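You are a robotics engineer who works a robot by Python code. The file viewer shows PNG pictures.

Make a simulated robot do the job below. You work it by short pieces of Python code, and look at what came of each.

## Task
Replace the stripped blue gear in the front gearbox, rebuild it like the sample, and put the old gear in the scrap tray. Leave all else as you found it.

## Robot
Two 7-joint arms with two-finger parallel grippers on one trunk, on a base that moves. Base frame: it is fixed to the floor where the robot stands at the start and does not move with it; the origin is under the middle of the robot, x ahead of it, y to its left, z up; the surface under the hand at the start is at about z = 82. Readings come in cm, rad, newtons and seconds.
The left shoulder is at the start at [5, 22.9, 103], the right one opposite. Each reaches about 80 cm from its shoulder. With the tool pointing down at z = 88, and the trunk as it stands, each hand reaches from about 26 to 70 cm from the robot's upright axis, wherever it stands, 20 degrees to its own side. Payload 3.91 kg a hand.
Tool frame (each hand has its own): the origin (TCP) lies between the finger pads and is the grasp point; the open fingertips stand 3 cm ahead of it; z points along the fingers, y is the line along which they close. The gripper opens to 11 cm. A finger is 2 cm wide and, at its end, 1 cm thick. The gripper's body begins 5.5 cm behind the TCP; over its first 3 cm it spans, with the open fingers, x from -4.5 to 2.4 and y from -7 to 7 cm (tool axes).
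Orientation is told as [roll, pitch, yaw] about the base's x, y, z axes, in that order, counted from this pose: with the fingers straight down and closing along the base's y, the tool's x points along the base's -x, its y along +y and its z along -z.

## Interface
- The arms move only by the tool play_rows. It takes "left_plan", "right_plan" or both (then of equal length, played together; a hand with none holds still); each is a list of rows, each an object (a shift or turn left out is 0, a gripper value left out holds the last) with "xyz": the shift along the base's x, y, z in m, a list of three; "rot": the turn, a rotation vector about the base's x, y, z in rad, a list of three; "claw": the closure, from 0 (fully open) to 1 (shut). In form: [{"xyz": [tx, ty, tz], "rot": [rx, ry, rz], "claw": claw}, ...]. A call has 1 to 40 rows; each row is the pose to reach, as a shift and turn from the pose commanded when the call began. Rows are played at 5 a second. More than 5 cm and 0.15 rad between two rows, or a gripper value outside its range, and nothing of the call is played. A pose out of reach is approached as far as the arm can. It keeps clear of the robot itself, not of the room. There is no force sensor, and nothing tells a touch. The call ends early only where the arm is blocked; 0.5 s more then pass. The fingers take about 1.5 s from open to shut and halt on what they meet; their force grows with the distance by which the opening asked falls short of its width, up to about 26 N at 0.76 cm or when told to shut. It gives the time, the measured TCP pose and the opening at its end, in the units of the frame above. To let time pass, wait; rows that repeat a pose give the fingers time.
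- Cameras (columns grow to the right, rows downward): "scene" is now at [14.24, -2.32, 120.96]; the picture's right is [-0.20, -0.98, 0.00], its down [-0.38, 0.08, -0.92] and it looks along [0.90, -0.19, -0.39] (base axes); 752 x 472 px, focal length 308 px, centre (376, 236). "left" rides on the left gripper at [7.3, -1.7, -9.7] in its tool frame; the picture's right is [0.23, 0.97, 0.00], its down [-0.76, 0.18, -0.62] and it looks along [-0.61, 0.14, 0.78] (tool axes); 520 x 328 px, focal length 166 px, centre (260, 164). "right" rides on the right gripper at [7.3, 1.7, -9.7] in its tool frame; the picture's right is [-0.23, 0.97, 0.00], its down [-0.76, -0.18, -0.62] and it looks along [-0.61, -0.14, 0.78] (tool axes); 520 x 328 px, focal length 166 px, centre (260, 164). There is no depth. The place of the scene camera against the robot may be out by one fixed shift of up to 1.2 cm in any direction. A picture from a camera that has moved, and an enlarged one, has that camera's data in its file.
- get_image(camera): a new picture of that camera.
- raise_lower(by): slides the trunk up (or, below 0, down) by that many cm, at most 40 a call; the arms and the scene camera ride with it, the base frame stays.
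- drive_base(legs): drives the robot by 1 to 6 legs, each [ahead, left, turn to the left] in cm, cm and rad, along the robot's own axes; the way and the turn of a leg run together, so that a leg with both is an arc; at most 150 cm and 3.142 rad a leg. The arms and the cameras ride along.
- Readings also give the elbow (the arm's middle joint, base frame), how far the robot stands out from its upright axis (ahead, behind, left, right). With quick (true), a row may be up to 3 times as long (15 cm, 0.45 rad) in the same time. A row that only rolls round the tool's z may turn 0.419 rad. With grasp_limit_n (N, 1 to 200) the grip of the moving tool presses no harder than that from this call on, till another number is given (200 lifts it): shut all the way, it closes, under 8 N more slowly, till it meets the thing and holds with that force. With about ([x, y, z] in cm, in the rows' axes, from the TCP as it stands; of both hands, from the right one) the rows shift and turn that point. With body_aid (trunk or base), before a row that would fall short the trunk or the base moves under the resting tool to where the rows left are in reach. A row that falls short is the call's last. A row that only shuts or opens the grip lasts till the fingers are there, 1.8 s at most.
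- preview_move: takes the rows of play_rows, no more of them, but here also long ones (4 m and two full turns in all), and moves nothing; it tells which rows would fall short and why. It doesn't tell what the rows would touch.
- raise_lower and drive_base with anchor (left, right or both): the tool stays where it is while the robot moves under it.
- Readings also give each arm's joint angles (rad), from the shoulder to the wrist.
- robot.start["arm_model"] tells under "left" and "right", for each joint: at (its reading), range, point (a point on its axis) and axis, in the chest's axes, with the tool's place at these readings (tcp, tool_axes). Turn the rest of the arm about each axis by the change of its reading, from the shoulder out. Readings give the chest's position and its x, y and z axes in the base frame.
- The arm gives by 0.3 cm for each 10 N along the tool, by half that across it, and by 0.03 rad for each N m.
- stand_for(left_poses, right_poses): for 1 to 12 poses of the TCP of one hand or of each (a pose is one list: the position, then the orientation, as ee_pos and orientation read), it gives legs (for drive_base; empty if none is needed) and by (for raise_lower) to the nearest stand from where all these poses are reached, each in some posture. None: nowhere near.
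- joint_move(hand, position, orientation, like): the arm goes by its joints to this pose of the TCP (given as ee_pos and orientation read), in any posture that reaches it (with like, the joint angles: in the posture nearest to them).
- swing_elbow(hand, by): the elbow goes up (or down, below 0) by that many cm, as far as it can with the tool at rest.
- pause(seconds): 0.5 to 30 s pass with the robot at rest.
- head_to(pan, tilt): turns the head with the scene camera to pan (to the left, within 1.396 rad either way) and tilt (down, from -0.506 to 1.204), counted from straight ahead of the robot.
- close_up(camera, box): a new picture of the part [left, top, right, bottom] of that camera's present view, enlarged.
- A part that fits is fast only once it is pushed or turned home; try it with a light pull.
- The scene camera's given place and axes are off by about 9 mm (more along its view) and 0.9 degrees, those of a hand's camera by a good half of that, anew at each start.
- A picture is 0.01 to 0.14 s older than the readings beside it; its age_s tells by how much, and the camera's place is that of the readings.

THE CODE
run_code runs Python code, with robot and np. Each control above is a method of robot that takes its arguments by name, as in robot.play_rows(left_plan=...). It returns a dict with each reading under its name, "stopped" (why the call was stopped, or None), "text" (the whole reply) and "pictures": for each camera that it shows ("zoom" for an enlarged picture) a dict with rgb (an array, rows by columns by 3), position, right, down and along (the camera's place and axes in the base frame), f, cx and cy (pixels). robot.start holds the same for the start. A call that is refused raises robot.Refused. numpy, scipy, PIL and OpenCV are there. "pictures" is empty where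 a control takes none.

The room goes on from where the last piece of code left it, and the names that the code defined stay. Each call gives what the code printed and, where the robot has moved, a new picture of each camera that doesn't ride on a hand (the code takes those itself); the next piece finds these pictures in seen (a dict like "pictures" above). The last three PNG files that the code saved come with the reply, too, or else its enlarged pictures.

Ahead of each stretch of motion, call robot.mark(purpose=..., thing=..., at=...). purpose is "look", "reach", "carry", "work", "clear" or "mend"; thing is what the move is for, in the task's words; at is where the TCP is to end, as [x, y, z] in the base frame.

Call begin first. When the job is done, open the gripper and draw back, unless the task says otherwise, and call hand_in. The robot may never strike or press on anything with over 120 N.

Request:
begin()

```text
The code runs in /workdir/runs/start0.
time_s: 0.0
left_ee_pos: [48.93, 12.6, 99.59]
left_orientation: [-0.001, 0.0, 0.0]
left_finger_gap: 11.0
left_joint angles: [1.682, 0.473, -1.229, 1.48, -1.501, 1.969, -2.103]
left_elbow: [33.21, 35.32, 106.87]
right_ee_pos: [37.62, -17.88, 97.98]
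right_orientation: [0.0, -0.001, -0.001]
right_finger_gap: 11.01
right_joint angles: [1.562, 0.777, -1.075, 2.023, -1.347, 2.011, -1.847]
right_elbow: [28.47, -43.29, 103.72]
trunk travel left (down, up): [-25.0, 25.3]
robot x, y, heading: [0.09, 0.23, -0.002]
stands out: [53.6, 29.5, 42.4, 50.3]
chest position: [0.07, -0.01, 102.92]
chest axes: [[1.0, 0.0, 0.0], [0.0, 1.0, 0.0], [0.0, 0.0, 1.0]]
head pan, tilt: [-0.202, 0.4]
at 0 s; pictures: scene
```

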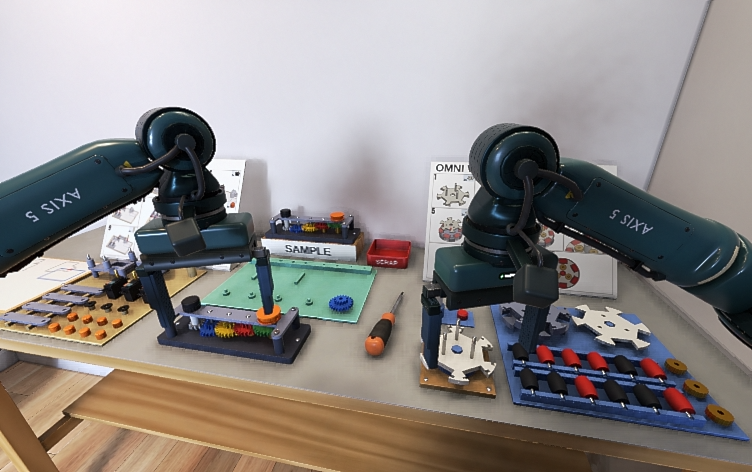

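```python
import numpy as np, json
from PIL import Image
print(robot.start.keys())
print({k:v for k,v in robot.start.items() if k not in('pictures','text')})
def save(p,name):
    Image.fromarray(p['rgb']).save(name)
r=robot.close_up(camera='scene',box=[140,270,330,380]); save(r['pictures']['zoom'],'a.png')
print({k:v for k,v in r['pictures']['zoom'].items() if k!='rgb'}, r['pictures']['zoom']['rgb'].shape)
r=robot.close_up(camera='scene',box=[250,190,420,280]); save(r['pictures']['zoom'],'b.png')
r=robot.close_up(camera='scene',box=[190,250,420,370]); save(r['pictures']['zoom'],'c.png')
```

```text
dict_keys(['stopped', 'text', 'time_s', 'left_ee_pos', 'left_orientation', 'left_finger_gap', 'left_joint angles', 'left_elbow', 'right_ee_pos', 'right_orientation', 'right_finger_gap', 'right_joint angles', 'right_elbow', 'trunk travel left (down, up)', 'robot x, y, heading', 'stands out', 'chest position', 'chest axes', 'head pan, tilt', 'pictures', 'arm_model'])
{'stopped': None, 'time_s': 0.0, 'left_ee_pos': [48.93, 12.6, 99.59], 'left_orientation': [-0.001, 0.0, 0.0], 'left_finger_gap': 11.0, 'left_joint angles': [1.682, 0.473, -1.229, 1.48, -1.501, 1.969, -2.103], 'left_elbow': [33.21, 35.32, 106.87], 'right_ee_pos': [37.62, -17.88, 97.98], 'right_orientation': [0.0, -0.001, -0.001], 'right_finger_gap': 11.01, 'right_joint angles': [1.562, 0.777, -1.075, 2.023, -1.347, 2.011, -1.847], 'right_elbow': [28.47, -43.29, 103.72], 'trunk travel left (down, up)': [-25.0, 25.3], 'robot x, y, heading': [0.09, 0.23, -0.002], 'stands out': [53.6, 29.5, 42.4, 50.3], 'chest position': [0.07, -0.01, 102.92], 'chest axes': [[1.0, 0.0, 0.0], [0.0, 1.0, 0.0], [0.0, 0.0, 1.0]], 'head pan, tilt': [-0.202, 0.4], 'arm_model': {'left': {'at': [1.6818, 0.47229, -1.22871, 1.48004, -1.50151, 1.96943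, -2.1026], 'range': [[-1.15192, 2.96706], [-0.40143, 2.56563], [-2.56563, 2.56563], [0.03491, 2.51327], [-2.86234, 2.86234], [-2.00713, 2.00713], [-3.00197, 3.00197]], 'point': [[5.0, 16.46, 0.0], [5.0, 22.9, 0.0], [13.23, 27.13, 0.92], [33.21, 35.32, 3.82], [39.39, 28.76, 7.68], [48.93, 12.55, 15.6], [48.93, 12.55, 10.1]], 'axis': [[0.0, -1.0, 0.0], [-0.1109, 0.0, 0.9938], [-0.8851, -0.4549, -0.0987], [0.256, -0.2987, -0.9194], [-0.4674, 0.7943, -0.3882], [0.8619, 0.5071, 0.0], [0.0, 0.0, 1.0]], 'slides': [False, False, False, False, False, False, False], 'tcp': [48.93, 12.55, -3.4], 'tool_axes': [[-1.0, -0.0001, 0.0], [-0.0001, 1.0, 0.0], [0.0, 0.0, -1.0]]}, 'right': {'at': [1.56277, 0.77737, -1.076, 2.02353, -1.34792, 2.00992, -1.84708], 'range': [[-1.15192, 2.96706], [-0.40143, 2.56563], [-2.56563, 2.56563], [0.03491, 2.51327], [-2.86234, 2.86234], [-2.00713, 2.00713], [-3.00197, 3.00197]], 'point': [[5.0, -16.46, 0.0], [5.0, -22.9, 0.0], [11.63, -29.42, -0.05], [28.34, -43.39, 0.76], [32.53, -35.74, 5.24], [37.57, -17.98, 13.91], [37.57, -17.98, 8.41]], 'axis': [[0.0, -1.0, 0.0], [-0.0081, 0.0, -1.0], [0.7127, -0.7015, -0.0058], [-0.326, -0.3385, 0.8827], [0.2469, 0.8708, 0.4251], [-0.9621, 0.2729, -0.0002], [0.0001, -0.0002, -1.0]], 'slides': [False, False, False, False, False, False, False], 'tcp': [37.57, -17.98, -5.09], 'tool_axes': [[-1.0, 0.0001, -0.0001], [0.0001, 1.0, -0.0002], [0.0001, -0.0002, -1.0]]}}}
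{'position': array([ 14.24,  -2.32, 120.96]), 'right': array([-0.2012, -0.9795,  0.    ]), 'down': array([-0.3816,  0.0784, -0.921 ]), 'along': array([ 0.9022, -0.1853, -0.3895]), 'f': 1216.9, 'cx': 934.1, 'cy': -116.3, 'age_s': 0.02} (472, 752, 3)
at 0 s; pictures: a.png, b.png, c.png
```

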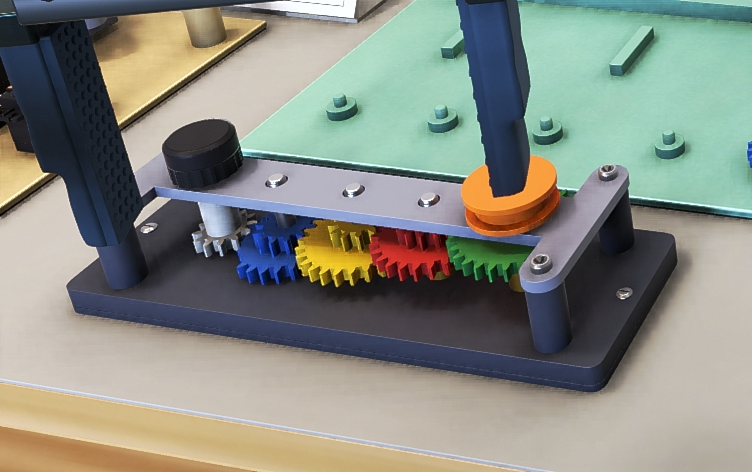

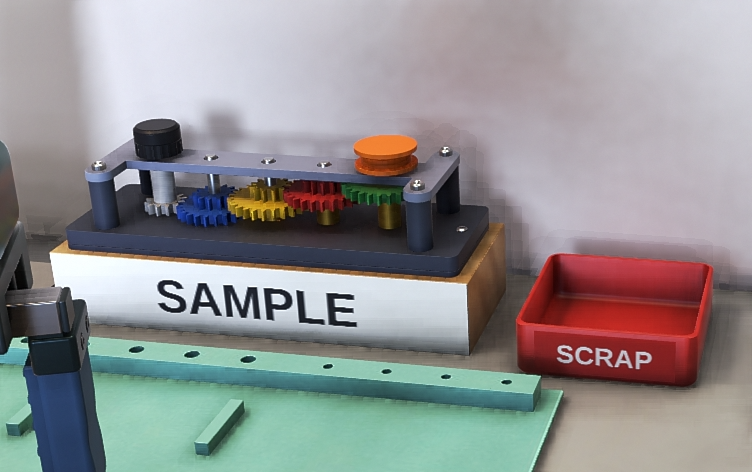

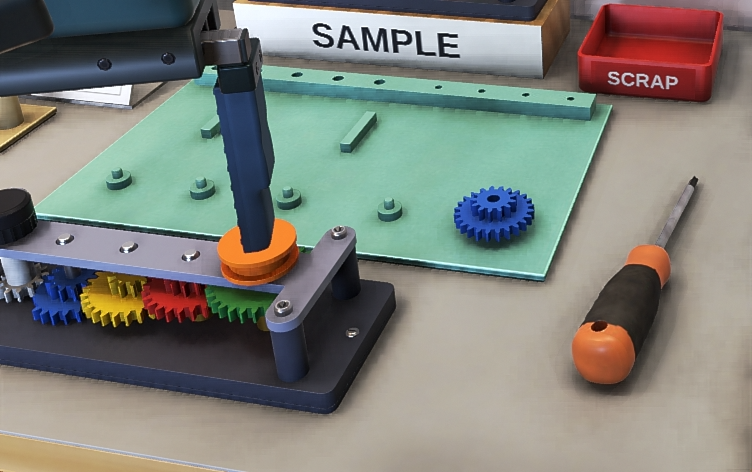

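```python
L0=robot.get_image(camera='left'); R0=robot.get_image(camera='right')
print(L0['text'])
save(L0['pictures']['left'],'a.png'); save(R0['pictures']['right'],'b.png')
for P in (L0['pictures']['left'],R0['pictures']['right']): print({k:v for k,v in P.items() if k!='rgb'})
S0=robot.get_image(camera='scene')['pictures']['scene']
r=robot.close_up(camera='scene',box=[0,150,260,340]); save(r['pictures']['zoom'],'c.png')
```

```text
taken
{'position': array([ 41.54,  10.97, 109.42]), 'right': array([-2.276e-01,  9.737e-01,  4.000e-04]), 'down': array([0.7617, 0.1778, 0.6231]), 'along': array([ 0.6067,  0.1421, -0.7822]), 'f': 166.0, 'cx': 260.0, 'cy': 164.0, 'age_s': 0.026}
{'position': array([ 30.39, -16.33, 107.63]), 'right': array([ 2.283e-01,  9.736e-01, -9.000e-04]), 'down': array([ 0.7621, -0.1781,  0.6224]), 'along': array([ 0.6058, -0.1428, -0.7826]), 'f': 166.0, 'cx': 260.0, 'cy': 164.0, 'age_s': 0.051}
at 0 s; pictures: a.png, b.png, c.png
```

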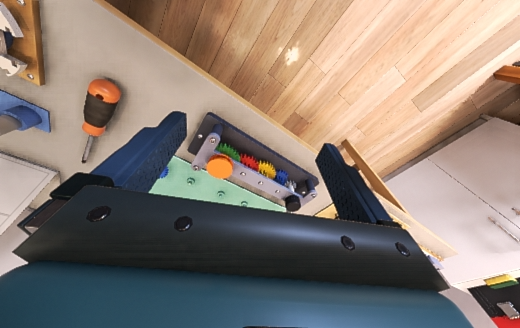

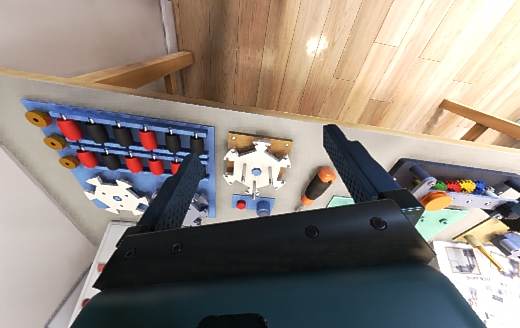

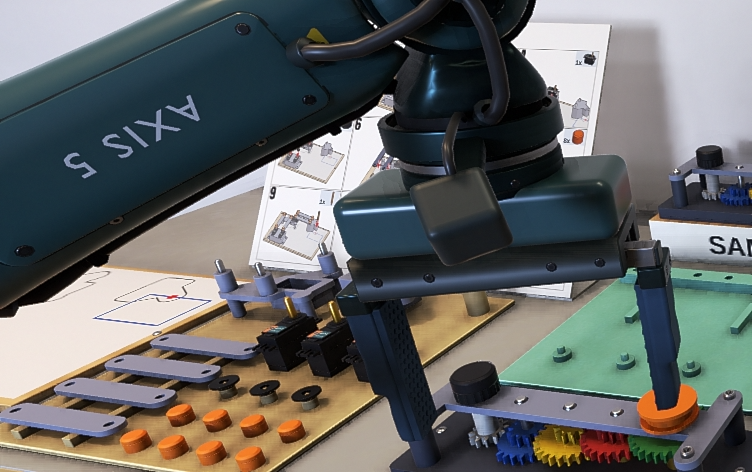

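```python
def zoom(cam,box,name=None):
    p=robot.close_up(camera=cam,box=box)['pictures']['zoom']
    if name: save(p,name)
    return p
zl=zoom('left',[180,105,330,220],'a.png')
zs=zoom('scene',[240,290,320,370],'b.png')
zs2=zoom('scene',[150,280,250,360],'c.png')
```

```text
at 0 s; pictures: a.png, b.png, c.png
```

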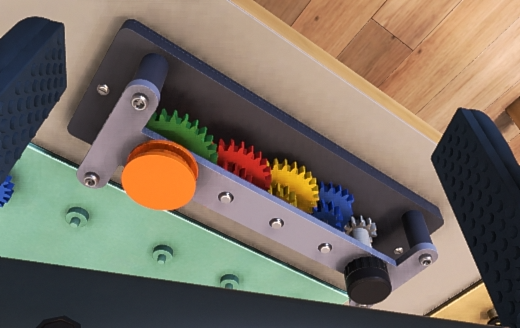

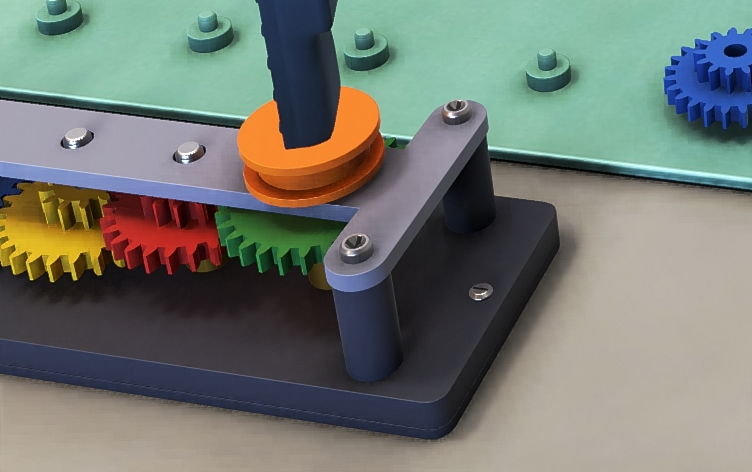

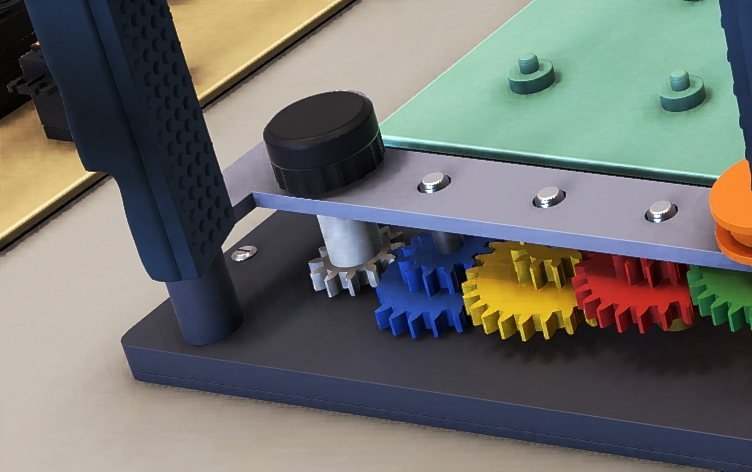

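```python
z1=zoom('scene',[260,200,370,270],'a.png')
z2=zoom('scene',[300,275,410,360],'b.png')
z3=zoom('left',[60,60,200,190],'c.png')
```

```text
at 0 s; pictures: a.png, b.png, c.png
```

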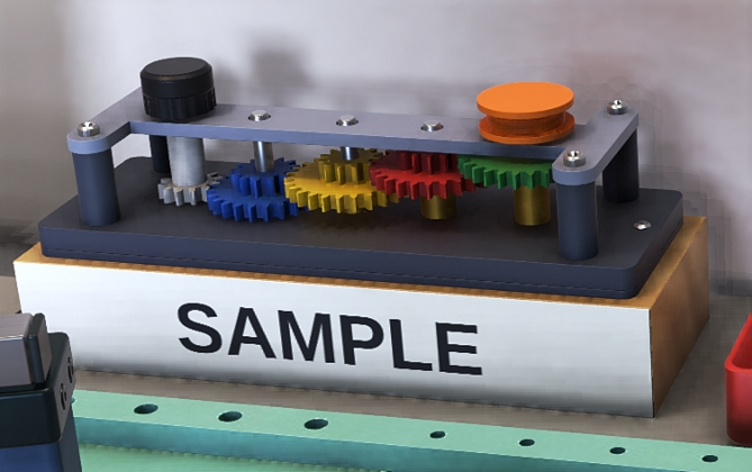

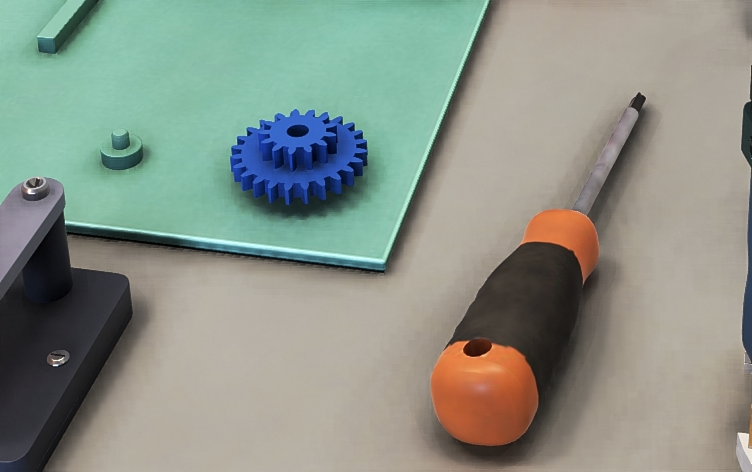

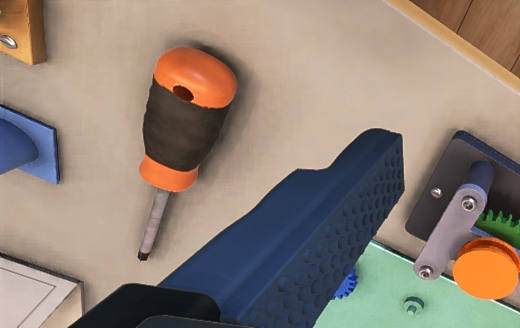

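```python
import cv2
from scipy.spatial.transform import Rotation as Rot
def ray(P,u,v):
    d=np.array(P['along'])+np.array(P['right'])*(u-P['cx'])/P['f']+np.array(P['down'])*(v-P['cy'])/P['f']
    return np.array(P['position'],float), d/np.linalg.norm(d)
def onz(P,u,v,z):
    o,d=ray(P,u,v); return o+d*(z-o[2])/d[2]
def proj(P,X):
    X=np.atleast_2d(np.array(X,float))-np.array(P['position'])
    zc=X@np.array(P['along'])
    return np.stack([P['cx']+P['f']*(X@np.array(P['right']))/zc,P['cy']+P['f']*(X@np.array(P['down']))/zc],-1).squeeze()
def tri(obs):
    A=np.zeros((3,3));b=np.zeros(3);rs=[]
    for P,u,v in obs:
        o,d=ray(P,u,v);M=np.eye(3)-np.outer(d,d);A+=M;b+=M@o;rs.append((o,M))
    X=np.linalg.solve(A,b)
    return X,[round(float(np.linalg.norm(M@(X-o))),3) for o,M in rs]
np.set_printoptions(precision=3,suppress=True,linewidth=160)
def big(p,name,s=2):
    im=cv2.resize(p['rgb'],None,fx=s,fy=s,interpolation=cv2.INTER_CUBIC); Image.fromarray(im).save(name)
za=zoom('left',[185,118,245,182]); big(za,'a.png')
zb=zoom('left',[270,165,330,220]); big(zb,'b.png')
zc=zoom('scene',[240,240,400,320],'c.png')
print(za['f'],zb['f'],zc['f'])
print('screw',tri([(zl,140,102),(zs,356,243)]), tri([(zl,91,180),(zs,456,108)]))
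print('pins',tri([(zl,226,197),(zs,189,151)]),tri([(zl,277,223),(zs,77,138)]),tri([(zl,325,247),(zs2,433,181)]))
print('pulley',tri([(zl,160,180),(zs,308,130)]),'knob',tri([(zl,371,289),(zs2,320,117)]))
print('basescrew',tri([(zl,103,90),(zs,481,291)]),tri([(zl,399,251),(zs2,244,253)]))
print('tip',tri([(z3,143,259),(z2,641,95)]),'hole',tri([(z3,183,93),(z2,478,347)]))
print('peg',tri([(zl,76,215),(zs,546,53)]),tri([(zl,162,254),(zs,366,33)]),tri([(zl,230,283),(zs,208,15)]))
```

```text
850.9 990.2 1445.0
screw (array([57.167,  6.143, 86.237]), [0.721, 0.721]) (array([64.232,  3.474, 85.552]), [0.433, 0.433])
pins (array([64.663, 12.152, 84.686]), [0.791, 0.791]) (array([66.643, 16.152, 84.358]), [0.935, 0.935]) (array([67.093, 19.763, 85.374]), [1.073, 1.073])
pulley (array([62.48 ,  7.867, 86.504]), [0.62, 0.62]) knob (array([65.002, 21.661, 89.921]), [1.258, 1.258])
basescrew (array([59.417,  3.076, 82.113]), [0.611, 0.611]) (array([66.126, 25.239, 84.808]), [1.244, 1.244])
tip (array([ 70.836, -20.094,  82.138]), [0.09, 0.09]) hole (array([54.042, -9.905, 85.079]), [0.347, 0.347])
peg (array([72.14 ,  0.992, 81.753]), [0.616, 0.616]) (array([77.238,  8.081, 80.204]), [0.669, 0.669]) (array([81.676, 15.006, 79.001]), [0.83, 0.83])
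at 0 s; pictures: a.png, b.png, c.png
```

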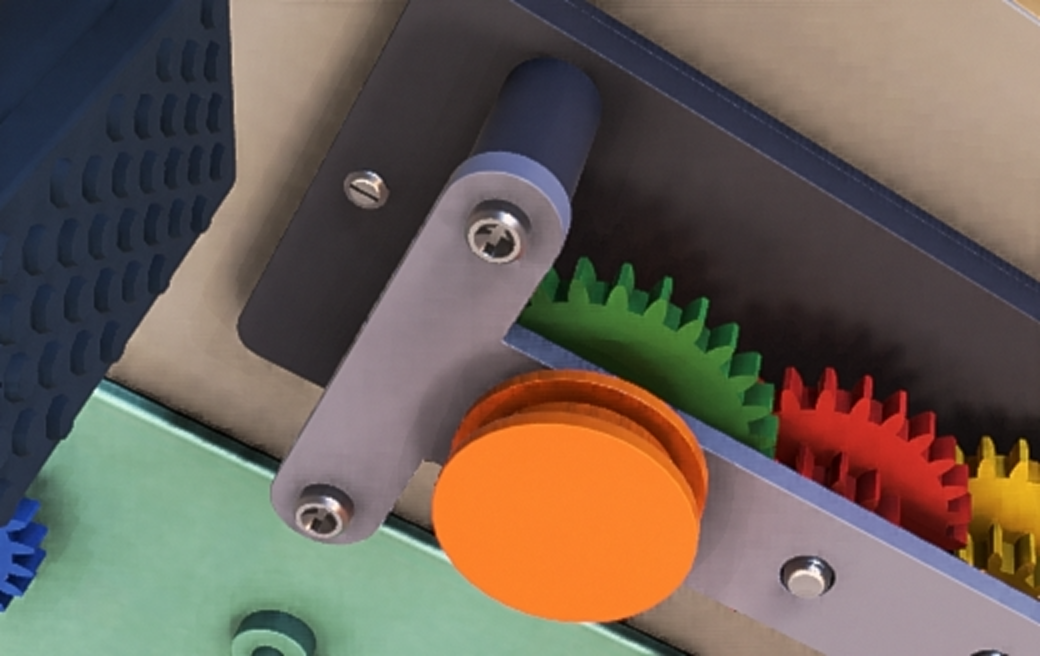

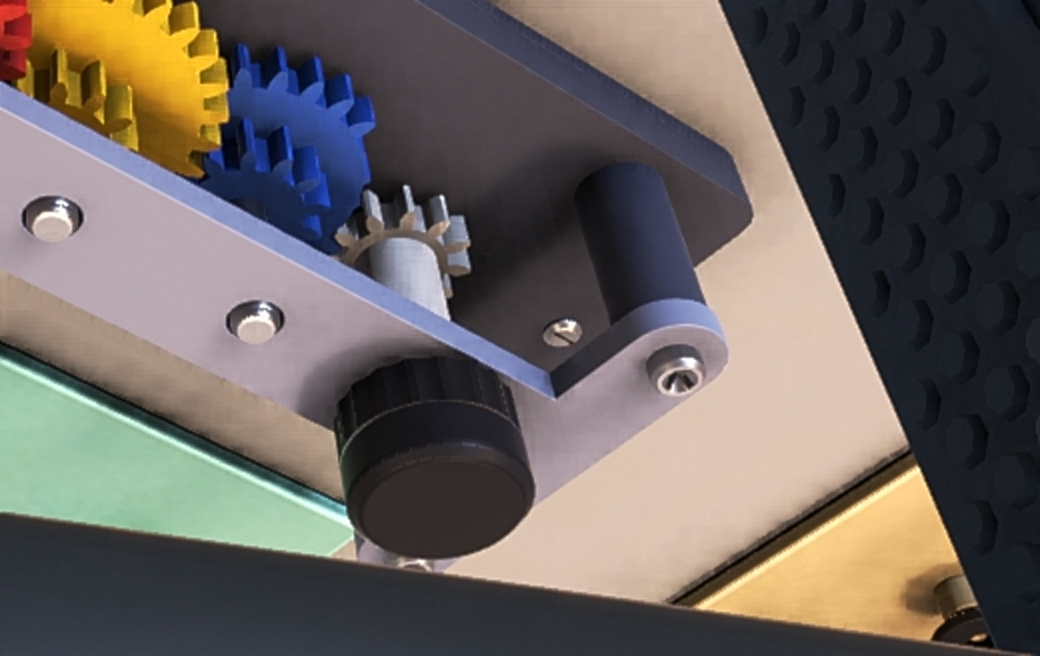

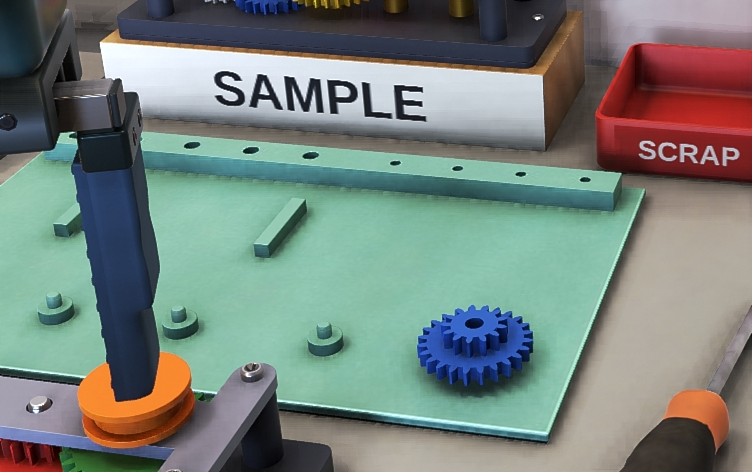

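```python
PL=L0['pictures']['left'];PR=R0['pictures']['right']
print('edge scene',[onz(S0,*p,82) for p in [(0,338),(140,363),(375,402),(740,463)]])
print('edge left',[onz(PL,*p,82) for p in [(105,3),(200,71),(310,155)]])
print('edge right',[onz(PR,*p,82) for p in [(5,70),(250,105),(510,147)]])
for nm,p,z in [('scrap',(389,247),84.5),('rack r',(364,274),83.3),('rack l',(255,264),83.3),('newgear',(341,301),84),('peg',(309,301),83),('peg',(278,297),83),('peg',(252,294),83),('peg',(226,291),83),('drv end',(374,348),83.7),('drv tip',(402,292),82.7),('sample',(315,232),87)]:
    print(nm,onz(S0,*p,z))
for z in (86,87,88):
    print(z,[onz(zl,*p,z) for p in [(226,197),(277,223),(325,247),(140,102),(91,180),(425,260)]])
    print(z,[onz(zs,*p,z) for p in [(189,151),(77,138),(356,243),(456,108)]],[onz(zs2,*p,z) for p in [(433,181),(548,195),(660,210)]])
big(PL,'a.png');big(PR,'b.png')
```

```text
edge scene [array([71.51, 55.89, 82.  ]), array([59.735, 27.984, 82.   ]), array([44.859, -8.462, 82.   ]), array([ 28.169, -49.204,  82.   ])]
edge left [array([43.131, -7.605, 82.   ]), array([47.895,  3.471, 82.   ]), array([58.238, 25.279, 82.   ])]
edge right [array([ 26.401, -51.091,  82.   ]), array([ 38.591, -19.858,  82.   ]), array([56.742, 24.236, 82.   ])]
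scrap [ 90.194 -21.645  84.5  ]
rack r [ 78.805 -12.6    83.3  ]
rack l [89.552 14.17  83.3  ]
newgear [67.666 -5.941 84.   ]
peg [70.472  0.584 83.   ]
peg [73.324  7.128 83.   ]
peg [75.664 12.809 83.   ]
peg [78.08  18.674 83.   ]
drv end [ 53.534 -10.049  83.7  ]
drv tip [ 70.247 -19.749  82.7  ]
sample [99.435 -1.601 87.   ]
86 [array([62.808, 12.655, 86.   ]), array([64.404, 16.516, 86.   ]), array([66.006, 20.491, 86.   ]), array([56.747,  6.69 , 86.   ]), array([63.331,  3.936, 86.   ]), array([65.68 , 28.191, 86.   ])]
86 [array([63.623, 11.143, 86.   ]), array([65.   , 14.657, 86.   ]), array([58.241,  5.744, 86.   ]), array([64.215,  3.205, 86.   ])] [array([66.598, 18.413, 86.   ]), array([65.113, 14.71 , 86.   ]), array([63.629, 11.173, 86.   ])]
87 [array([61.9  , 12.583, 87.   ]), array([63.428, 16.279, 87.   ]), array([64.961, 20.085, 87.   ]), array([56.098,  6.873, 87.   ]), array([62.4  ,  4.236, 87.   ]), array([64.649, 27.456, 87.   ])]
87 [array([62.21 , 10.758, 87.   ]), array([63.548, 14.171, 87.   ]), array([56.982,  5.513, 87.   ]), array([62.786,  3.047, 87.   ])] [array([65.101, 17.82 , 87.   ]), array([63.658, 14.223, 87.   ]), array([62.216, 10.787, 87.   ])]
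88 [array([60.992, 12.511, 88.   ]), array([62.452, 16.042, 88.   ]), array([63.916, 19.678, 88.   ]), array([55.448,  7.056, 88.   ]), array([61.47 ,  4.536, 88.   ]), array([63.619, 26.721, 88.   ])]
88 [array([60.798, 10.373, 88.   ]), array([62.096, 13.686, 88.   ]), array([55.724,  5.282, 88.   ]), array([61.356,  2.888, 88.   ])] [array([63.603, 17.227, 88.   ]), array([62.203, 13.736, 88.   ]), array([60.804, 10.401, 88.   ])]
at 0 s; pictures: a.png, b.png
```

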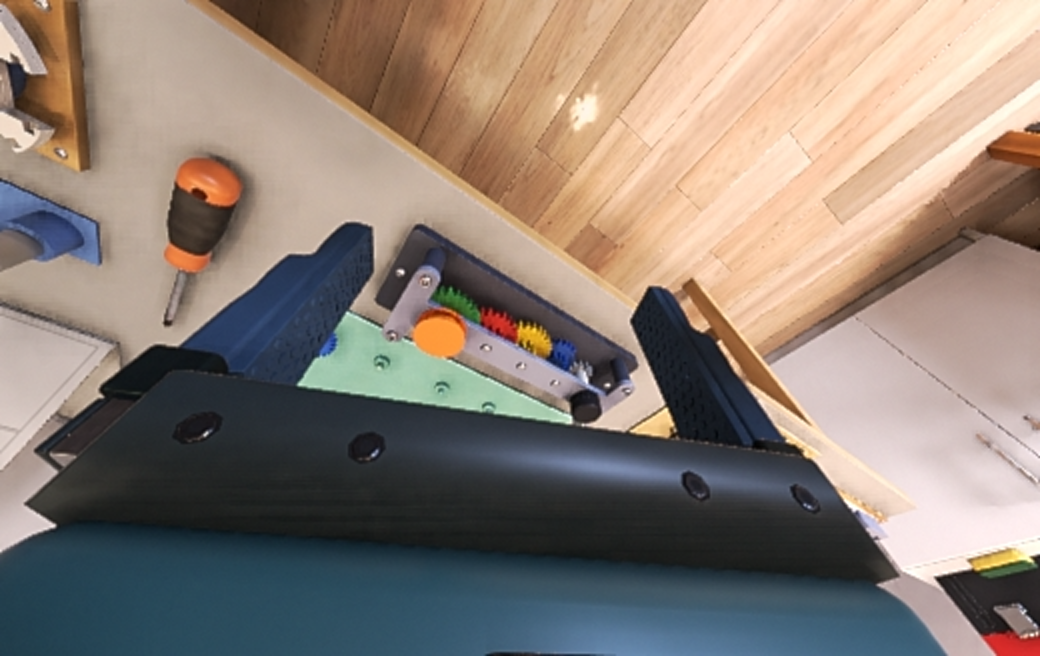

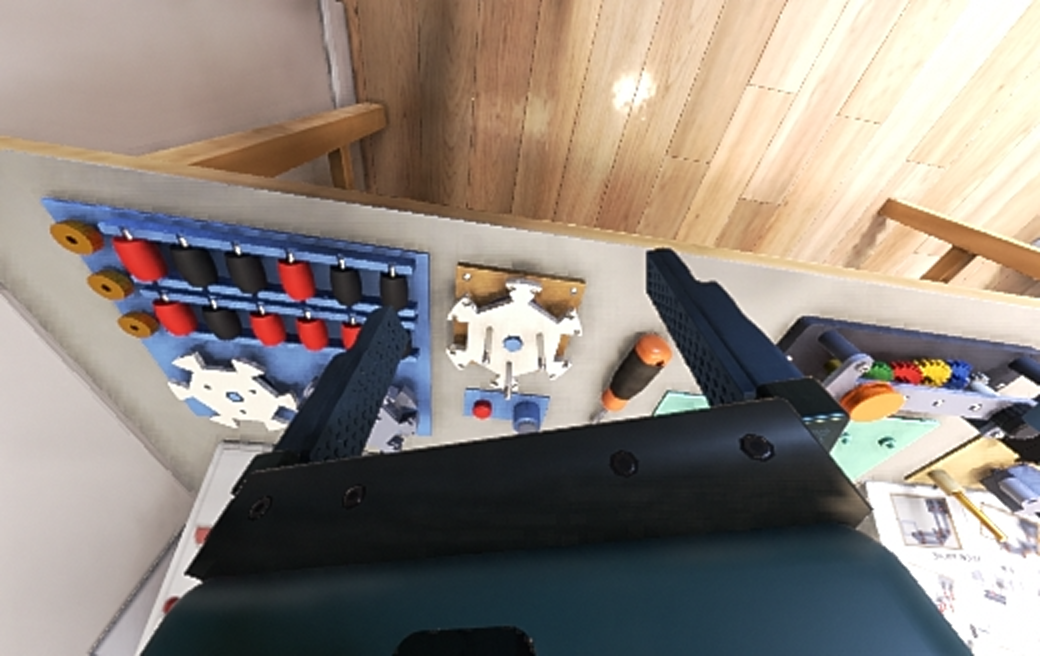

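```python
AM=robot.start['arm_model']
def fk(h,q,full=False):
    m=AM[h];R=np.eye(3);t=np.zeros(3);pts=[]
    for i in range(7):
        a=np.array(m['axis'][i],float);a/=np.linalg.norm(a);p=np.array(m['point'][i],float)
        pts.append(R@p+t)
        Ri=Rot.from_rotvec(a*(q[i]-m['at'][i])).as_matrix()
        t=R@(p-Ri@p)+t;R=R@Ri
    T=R@np.array(m['tcp'])+t;A=R@np.array(m['tool_axes']).T
    return (T,A,pts) if full else (T,A)
R0T=np.diag([-1.,1,-1])
def Rrpy(o): return Rot.from_euler('xyz',o).as_matrix()@R0T
def rpy(R): return Rot.from_matrix(R@R0T).as_euler('xyz')
from scipy.optimize import least_squares
def ik(h,p,R,q0=None):
    m=AM[h];rg=np.array(m['range']);q0=np.array(m['at'] if q0 is None else q0);q0=np.clip(q0,rg[:,0]+1e-3,rg[:,1]-1e-3)
    def f(q):
        T,A=fk(h,q);return np.r_[T-p,20*Rot.from_matrix(A@R.T).as_rotvec(),0.02*(q-q0)[:6]]
    s=least_squares(f,q0,bounds=(rg[:,0],rg[:,1]));return s.x,np.linalg.norm(s.fun[:6])
for H in (103,110,116):
  print('H',H)
  for nm,h,p,o in [('scr','left',(32,9,103.5),(0,0,0)),('scr','left',(32,-12,103.5),(0,0,0)),('scr','left',(39,-12,108),(0,0,0)),('scr','left',(32,9,110),(0,0,0)),('rack','right',(60,-4,87),(0,0,0)),('rack','right',(60,-18,87),(0,0,0)),('gear','right',(35,5,87),(0,0,1.57)),('gear','right',(35,-7,87),(0,0,1.57)),('gear','right',(35,-7,87),(0,0,-1.57)),('scrap','right',(74,-24,88),(0,-0.7,0))]:
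    q,e=ik(h,np.array(p)-[0,0,H],Rrpy(o));print(nm,h,p,o,q,round(e,2))
th=-0.391;n=np.array([np.cos(th),np.sin(th)]);
for z in (15,20,25,30,40): print(z,[ (onz(S0,*p,z)[:2]@n).round(1) for p in [(65,411),(220,470),(118,370),(590,456)]])
```

```text
H 103
scr left (32, 9, 103.5) (0, 0, 0) [ 1.754  0.489 -1.075  2.01  -1.143  2.007 -1.483] 0.0
scr left (32, -12, 103.5) (0, 0, 0) [ 1.819 -0.172 -1.171  1.454 -1.354  1.944 -1.425] 0.0
scr left (39, -12, 108) (0, 0, 0) [ 1.923 -0.218 -1.169  1.085 -1.395  2.006 -1.73 ] 0.0
scr left (32, 9, 110) (0, 0, 0) [ 1.993  0.485 -1.156  1.847 -0.991  2.007 -1.566] 0.0
rack right (60, -4, 87) (0, 0, 0) [ 1.553  0.031 -1.38   0.749 -1.723  1.687 -2.434] 0.0
rack right (60, -18, 87) (0, 0, 0) [ 1.511  0.396 -1.331  1.012 -1.734  1.724 -2.545] 0.0
gear right (35, 5, 87) (0, 0, 1.57) [ 1.556  0.126 -1.462  1.815 -1.571  1.681 -3.002] 0.58
gear right (35, -7, 87) (0, 0, 1.57) [ 1.53   0.496 -1.424  2.133 -1.571  1.722 -3.002] 2.13
gear right (35, -7, 87) (0, 0, -1.57) [ 1.391  0.498 -1.28   2.09  -1.609  1.825 -0.008] 0.0
scrap right (74, -24, 88) (0, -0.7, 0) [ 1.46   0.446 -1.327  0.891 -2.087  1.027 -2.642] 0.0
H 110
scr left (32, 9, 103.5) (0, 0, 0) [ 1.607  0.534 -1.153  2.139 -1.298  1.917 -1.482] 0.0
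scr left (32, -12, 103.5) (0, 0, 0) [ 1.677 -0.142 -1.267  1.576 -1.46   1.857 -1.391] 0.0
scr left (39, -12, 108) (0, 0, 0) [ 1.773 -0.166 -1.238  1.263 -1.463  1.913 -1.66 ] 0.0
scr left (32, 9, 110) (0, 0, 0) [ 1.738  0.49  -1.074  2.021 -1.155  2.006 -1.479] 0.0
rack right (60, -4, 87) (0, 0, 0) [ 1.44   0.03  -1.416  0.743 -1.77   1.575 -2.44 ] 0.0
rack right (60, -18, 87) (0, 0, 0) [ 1.399  0.396 -1.361  1.007 -1.781  1.605 -2.552] 0.0
gear right (35, 5, 87) (0, 0, 1.57) [ 1.629  0.115 -1.753  1.811 -1.571  1.389 -3.002] 0.52
gear right (35, -7, 87) (0, 0, 1.57) [ 1.855  0.433 -2.006  2.137 -1.571  1.188 -3.002] 1.75
gear right (35, -7, 87) (0, 0, -1.57) [ 1.263  0.52  -1.388  2.086 -1.792  1.723 -0.047] 0.0
scrap right (74, -24, 88) (0, -0.7, 0) [ 1.353  0.427 -1.354  0.847 -2.13   0.9   -2.618] 0.0
H 116
scr left (32, 9, 103.5) (0, 0, 0) [ 1.492  0.569 -1.25   2.208 -1.457  1.833 -1.498] 0.0
scr left (32, -12, 103.5) (0, 0, 0) [ 1.562 -0.122 -1.359  1.638 -1.565  1.783 -1.382] 0.0
scr left (39, -12, 108) (0, 0, 0) [ 1.656 -0.136 -1.307  1.36  -1.539  1.834 -1.63 ] 0.0
scr left (32, 9, 110) (0, 0, 0) [ 1.617  0.531 -1.146  2.131 -1.286  1.924 -1.481] 0.0
rack right (60, -4, 87) (0, 0, 0) [ 1.35  -0.004 -1.449  0.659 -1.803  1.471 -2.48 ] 0.0
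rack right (60, -18, 87) (0, 0, 0) [ 1.31   0.371 -1.39   0.947 -1.817  1.496 -2.579] 0.0
gear right (35, 5, 87) (0, 0, 1.57) [ 1.659  0.048 -1.977  1.763 -1.571  1.161 -3.002] 0.36
gear right (35, -7, 87) (0, 0, 1.57) [ 1.945  0.256 -2.324  2.071 -1.571  0.843 -3.002] 0.98
gear right (35, -7, 87) (0, 0, -1.57) [ 1.16   0.525 -1.475  2.038 -1.939  1.626 -0.086] 0.0
scrap right (74, -24, 88) (0, -0.7, 0) [ 1.272  0.375 -1.385  0.737 -2.138  0.773 -2.629] 0.0
15 [np.float64(71.8), np.float64(64.4), np.float64(91.9), np.float64(91.0)]
20 [np.float64(69.0), np.float64(62.1), np.float64(88.2), np.float64(87.4)]
25 [np.float64(66.3), np.float64(59.7), np.float64(84.5), np.float64(83.7)]
30 [np.float64(63.6), np.float64(57.3), np.float64(80.9), np.float64(80.1)]
40 [np.float64(58.1), np.float64(52.5), np.float64(73.5), np.float64(72.8)]
at 0 s; pictures: none, as the robot has not moved
```

```python
import time, pickle
SZ={'scene':(752,472,308.),'left':(520,328,166.),'right':(520,328,166.)}
def mosaic(cam,k=3,box=None):
    W,H,f0=SZ[cam]
    if box is None: box=[0,0,W,H]
    x0,y0,x1,y1=box;w,h=W/k,H/k
    nx=max(1,int(np.ceil((x1-x0-4)/(w-4)-1e-6)));ny=max(1,int(np.ceil((y1-y0-4)/(h-4)-1e-6)))
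    xs=np.linspace(x0,x1-w,nx) if nx>1 else [min(max(0,(x0+x1-w)/2),W-w)]
    ys=np.linspace(y0,y1-h,ny) if ny>1 else [min(max(0,(y0+y1-h)/2),H-h)]
    OW,OH=int((x1-x0)*k),int((y1-y0)*k);F=f0*k;CX=(W/2-x0)*k;CY=(H/2-y0)*k
    acc=np.zeros((OH,OW,3),np.float32);ws=np.zeros((OH,OW),np.float32)
    wt=np.minimum.outer(np.minimum(np.arange(H)+1,H-np.arange(H)),np.minimum(np.arange(W)+1,W-np.arange(W))).astype(np.float32)
    for y in ys:
        for x in xs:
            p=robot.close_up(camera=cam,box=[float(x),float(y),float(min(W,x+w)),float(min(H,y+h))])['pictures']['zoom']
            s=F/p['f'];M=np.array([[s,0,CX-0.5+s*(0.5-p['cx'])],[0,s,CY-0.5+s*(0.5-p['cy'])]])
            im=cv2.warpAffine(p['rgb'],M,(OW,OH),flags=cv2.INTER_CUBIC,borderMode=cv2.BORDER_REPLICATE).astype(np.float32)
            m=cv2.warpAffine(wt,M,(OW,OH));acc+=im*m[...,None];ws+=m
    out=dict(p);out.update(rgb=(acc/np.maximum(ws,1e-6)[...,None]).clip(0,255).astype(np.uint8),f=F,cx=CX-0.5,cy=CY-0.5,cam=cam)
    return out
t=time.time()
V={}
def state(r): return {k:v for k,v in r.items() if k not in('pictures','text','arm_model')}
ST=state(robot.start)
def snap(name,cam,k=3,box=None):
    p=mosaic(cam,k,box);p['st']=dict(ST);V[name]=p;return p
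snap('L0','left');print(time.time()-t);snap('R0','right');snap('S0','scene');print(time.time()-t)
save(V['L0'],'a.png');save(V['S0'],'b.png')
print(onz(S0,195,265,82)[:2]@n,onz(S0,425,280,82)[:2]@n)
```

```text
17.39159393310547
60.17840909957886
76.07685443987505 79.80546812569224
at 0 s; pictures: a.png
```

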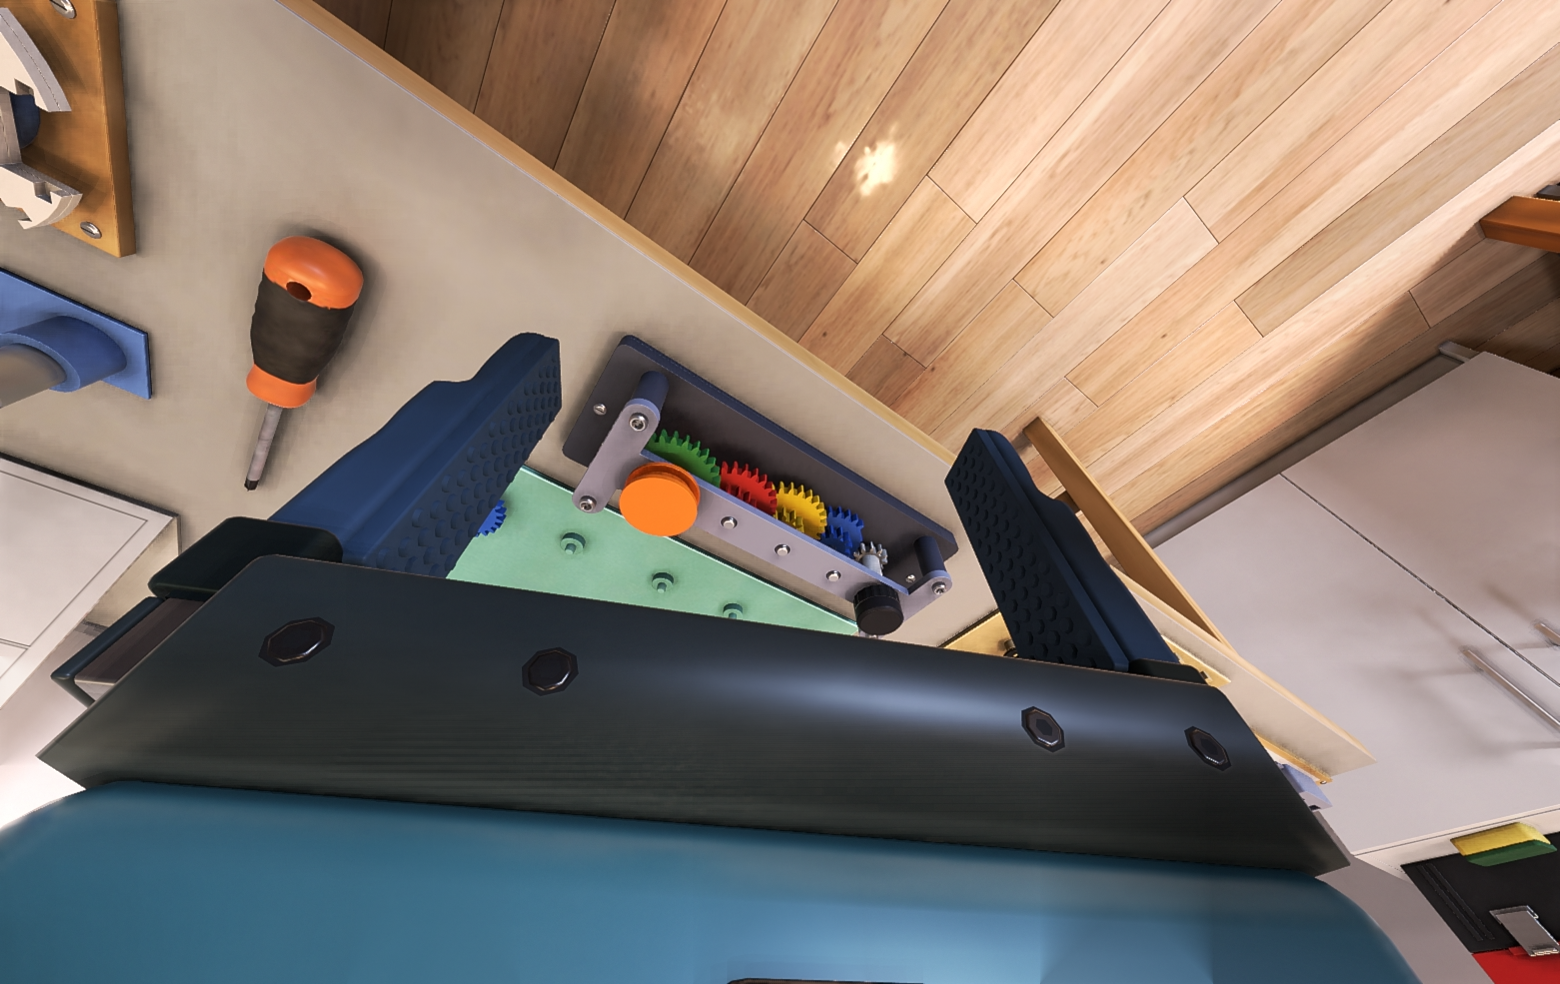

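```python
print('cabinet',onz(V['L0'],1440,350,0),onz(V['L0'],1150,540,0),'leg',onz(V['L0'],1035,425,0))
def upd(r,pr=True):
    global ST
    ST=state(r)
    if pr: print({k:ST[k] for k in ST if k in('stopped','time_s','left_ee_pos','left_orientation','left_finger_gap','right_ee_pos','right_orientation','right_finger_gap','left_joint angles','right_joint angles','robot x, y, heading','chest position')})
    return r
robot.mark(purpose='reach',thing='front gearbox',at=[48.9,12.6,106.6])
r=upd(robot.raise_lower(by=7))
print(r['text'])
snap('L1','left');snap('R1','right');
save(V['L1'],'a.png');save(V['R1'],'b.png')
```

```text
cabinet [ 51.63  168.815   0.   ] [119.15 145.06   0.  ] leg [90.637 89.117  0.   ]
{'stopped': None, 'time_s': 1.4, 'left_ee_pos': [48.97, 12.61, 106.53], 'left_orientation': [-0.001, 0.0, 0.002], 'left_finger_gap': 11.0, 'left_joint angles': [1.682, 0.471, -1.229, 1.478, -1.501, 1.97, -2.103], 'right_ee_pos': [37.6, -17.95, 104.85], 'right_orientation': [0.0, -0.001, -0.001], 'right_finger_gap': 11.01, 'right_joint angles': [1.564, 0.777, -1.077, 2.023, -1.347, 2.009, -1.848], 'robot x, y, heading': [0.09, 0.23, -0.002], 'chest position': [-0.04, 0.0, 109.91]}
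time_s: 1.4
left_ee_pos: [48.97, 12.61, 106.53]
left_orientation: [-0.001, 0.0, 0.002]
left_finger_gap: 11.0
left_joint angles: [1.682, 0.471, -1.229, 1.478, -1.501, 1.97, -2.103]
left_elbow: [33.23, 35.29, 113.67]
right_ee_pos: [37.6, -17.95, 104.85]
right_orientation: [0.0, -0.001, -0.001]
right_finger_gap: 11.01
right_joint angles: [1.564, 0.777, -1.077, 2.023, -1.347, 2.009, -1.848]
right_elbow: [28.43, -43.21, 110.65]
trunk travel left (down, up): [-32.0, 18.3]
robot x, y, heading: [0.09, 0.23, -0.002]
stands out: [53.6, 29.5, 42.4, 50.3]
chest position: [-0.04, 0.0, 109.91]
chest axes: [[1.0, 0.0, -0.0002], [0.0, 1.0, 0.0], [0.0002, 0.0, 1.0]]
head pan, tilt: [-0.202, 0.4]
at 1 s; pictures: scene, a.png, b.png
```

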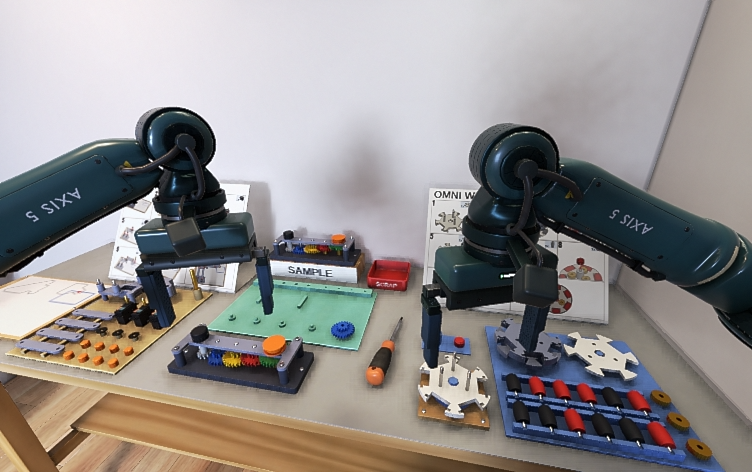

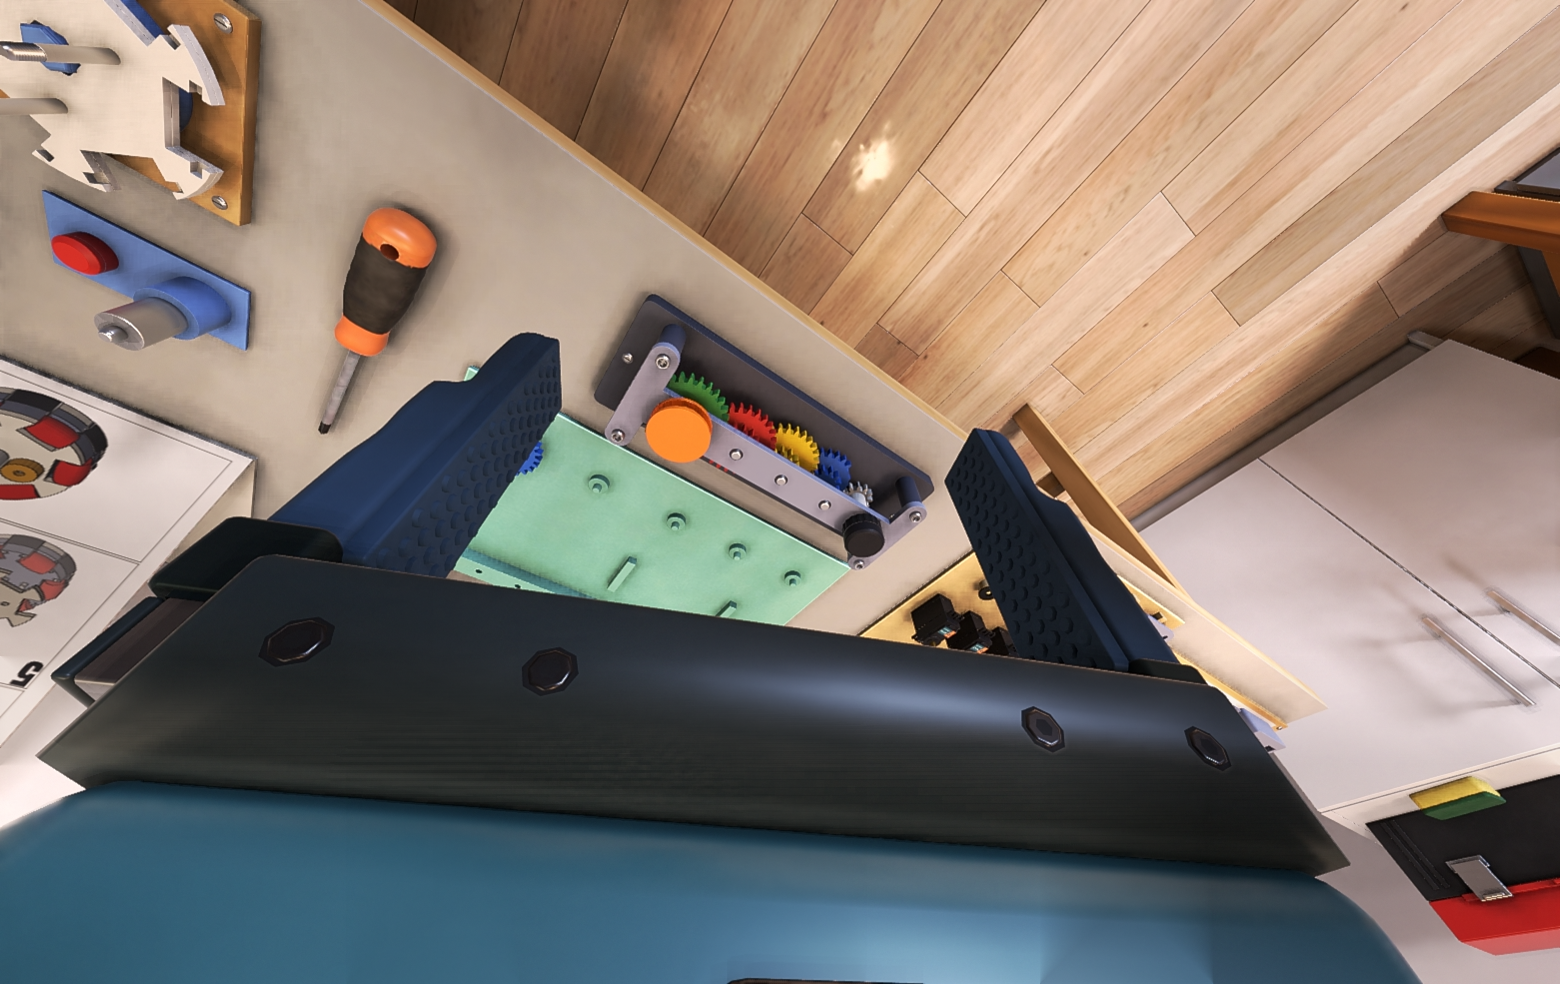

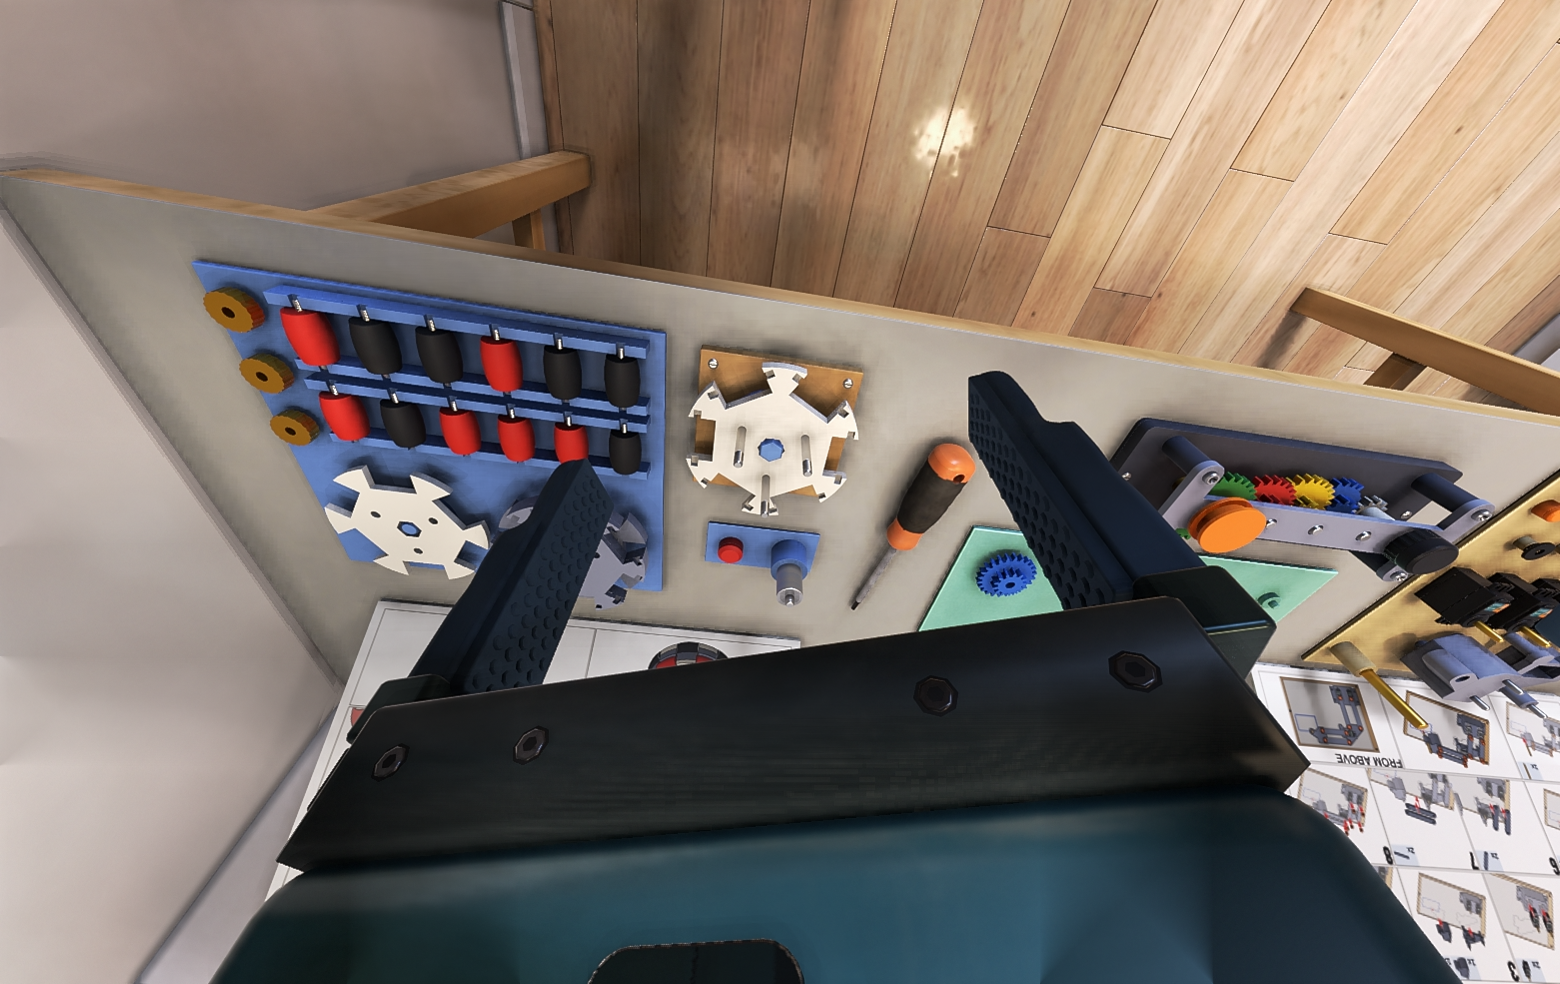

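```python
snap('S1','scene',4,[60,180,640,440])
th=-0.391
u0,v0=16.5,39
tgt=np.array([u0*np.cos(th)-v0*np.sin(th),u0*np.sin(th)+v0*np.cos(th)])
Vm=np.array([[np.sin(th),-(1-np.cos(th))],[1-np.cos(th),np.sin(th)]])/th
al=np.linalg.solve(Vm,tgt);print(tgt,al)
robot.mark(purpose='reach',thing='front gearbox',at=[80.2,22.8,106.5])
r=upd(robot.drive_base(legs=[[float(al[0]),float(al[1]),th]]))
print(r['text'])
robot.mark(purpose='look',thing='front gearbox',at=ST['left_ee_pos'])
r=upd(robot.head_to(pan=0.0,tilt=0.9))
```

```text
[30.118 29.768] [23.914 35.276]
{'stopped': None, 'time_s': 5.1, 'left_ee_pos': [79.57, 22.21, 106.53], 'left_orientation': [-0.001, 0.0, -0.392], 'left_finger_gap': 11.0, 'left_joint angles': [1.682, 0.471, -1.229, 1.478, -1.501, 1.97, -2.103], 'right_ee_pos': [57.39, -1.58, 104.83], 'right_orientation': [0.001, 0.001, -0.393], 'right_finger_gap': 11.01, 'right_joint angles': [1.564, 0.777, -1.077, 2.021, -1.347, 2.011, -1.847], 'robot x, y, heading': [29.48, 29.24, -0.392], 'chest position': [29.51, 29.35, 109.88]}
time_s: 5.1
left_ee_pos: [79.57, 22.21, 106.53]
left_orientation: [-0.001, 0.0, -0.392]
left_finger_gap: 11.0
left_joint angles: [1.682, 0.471, -1.229, 1.478, -1.501, 1.97, -2.103]
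left_elbow: [73.96, 49.46, 113.82]
right_ee_pos: [57.39, -1.58, 104.83]
right_orientation: [0.001, 0.001, -0.393]
right_finger_gap: 11.01
right_joint angles: [1.564, 0.777, -1.077, 2.021, -1.347, 2.011, -1.847]
right_elbow: [39.28, -21.42, 110.75]
trunk travel left (down, up): [-31.9, 18.4]
robot x, y, heading: [29.48, 29.24, -0.392]
stands out: [53.6, 29.5, 42.4, 50.3]
chest position: [29.51, 29.35, 109.88]
chest axes: [[0.9238, -0.3828, 0.0003], [0.3828, 0.9238, 0.0002], [-0.0003, 0.0, 1.0]]
head pan, tilt: [-0.202, 0.4]
{'stopped': None, 'time_s': 6.5, 'left_ee_pos': [79.62, 22.23, 106.51], 'left_orientation': [-0.001, 0.0, -0.392], 'left_finger_gap': 11.0, 'left_joint angles': [1.682, 0.471, -1.229, 1.478, -1.501, 1.97, -2.103], 'right_ee_pos': [57.43, -1.57, 104.82], 'right_orientation': [0.001, 0.001, -0.393], 'right_finger_gap': 11.01, 'right_joint angles': [1.564, 0.777, -1.077, 2.021, -1.347, 2.011, -1.847], 'robot x, y, heading': [29.5, 29.26, -0.392], 'chest position': [29.56, 29.37, 109.88]}
at 6 s; pictures: scene, 109_zoom.png, 110_zoom.png, 111_zoom.png
```

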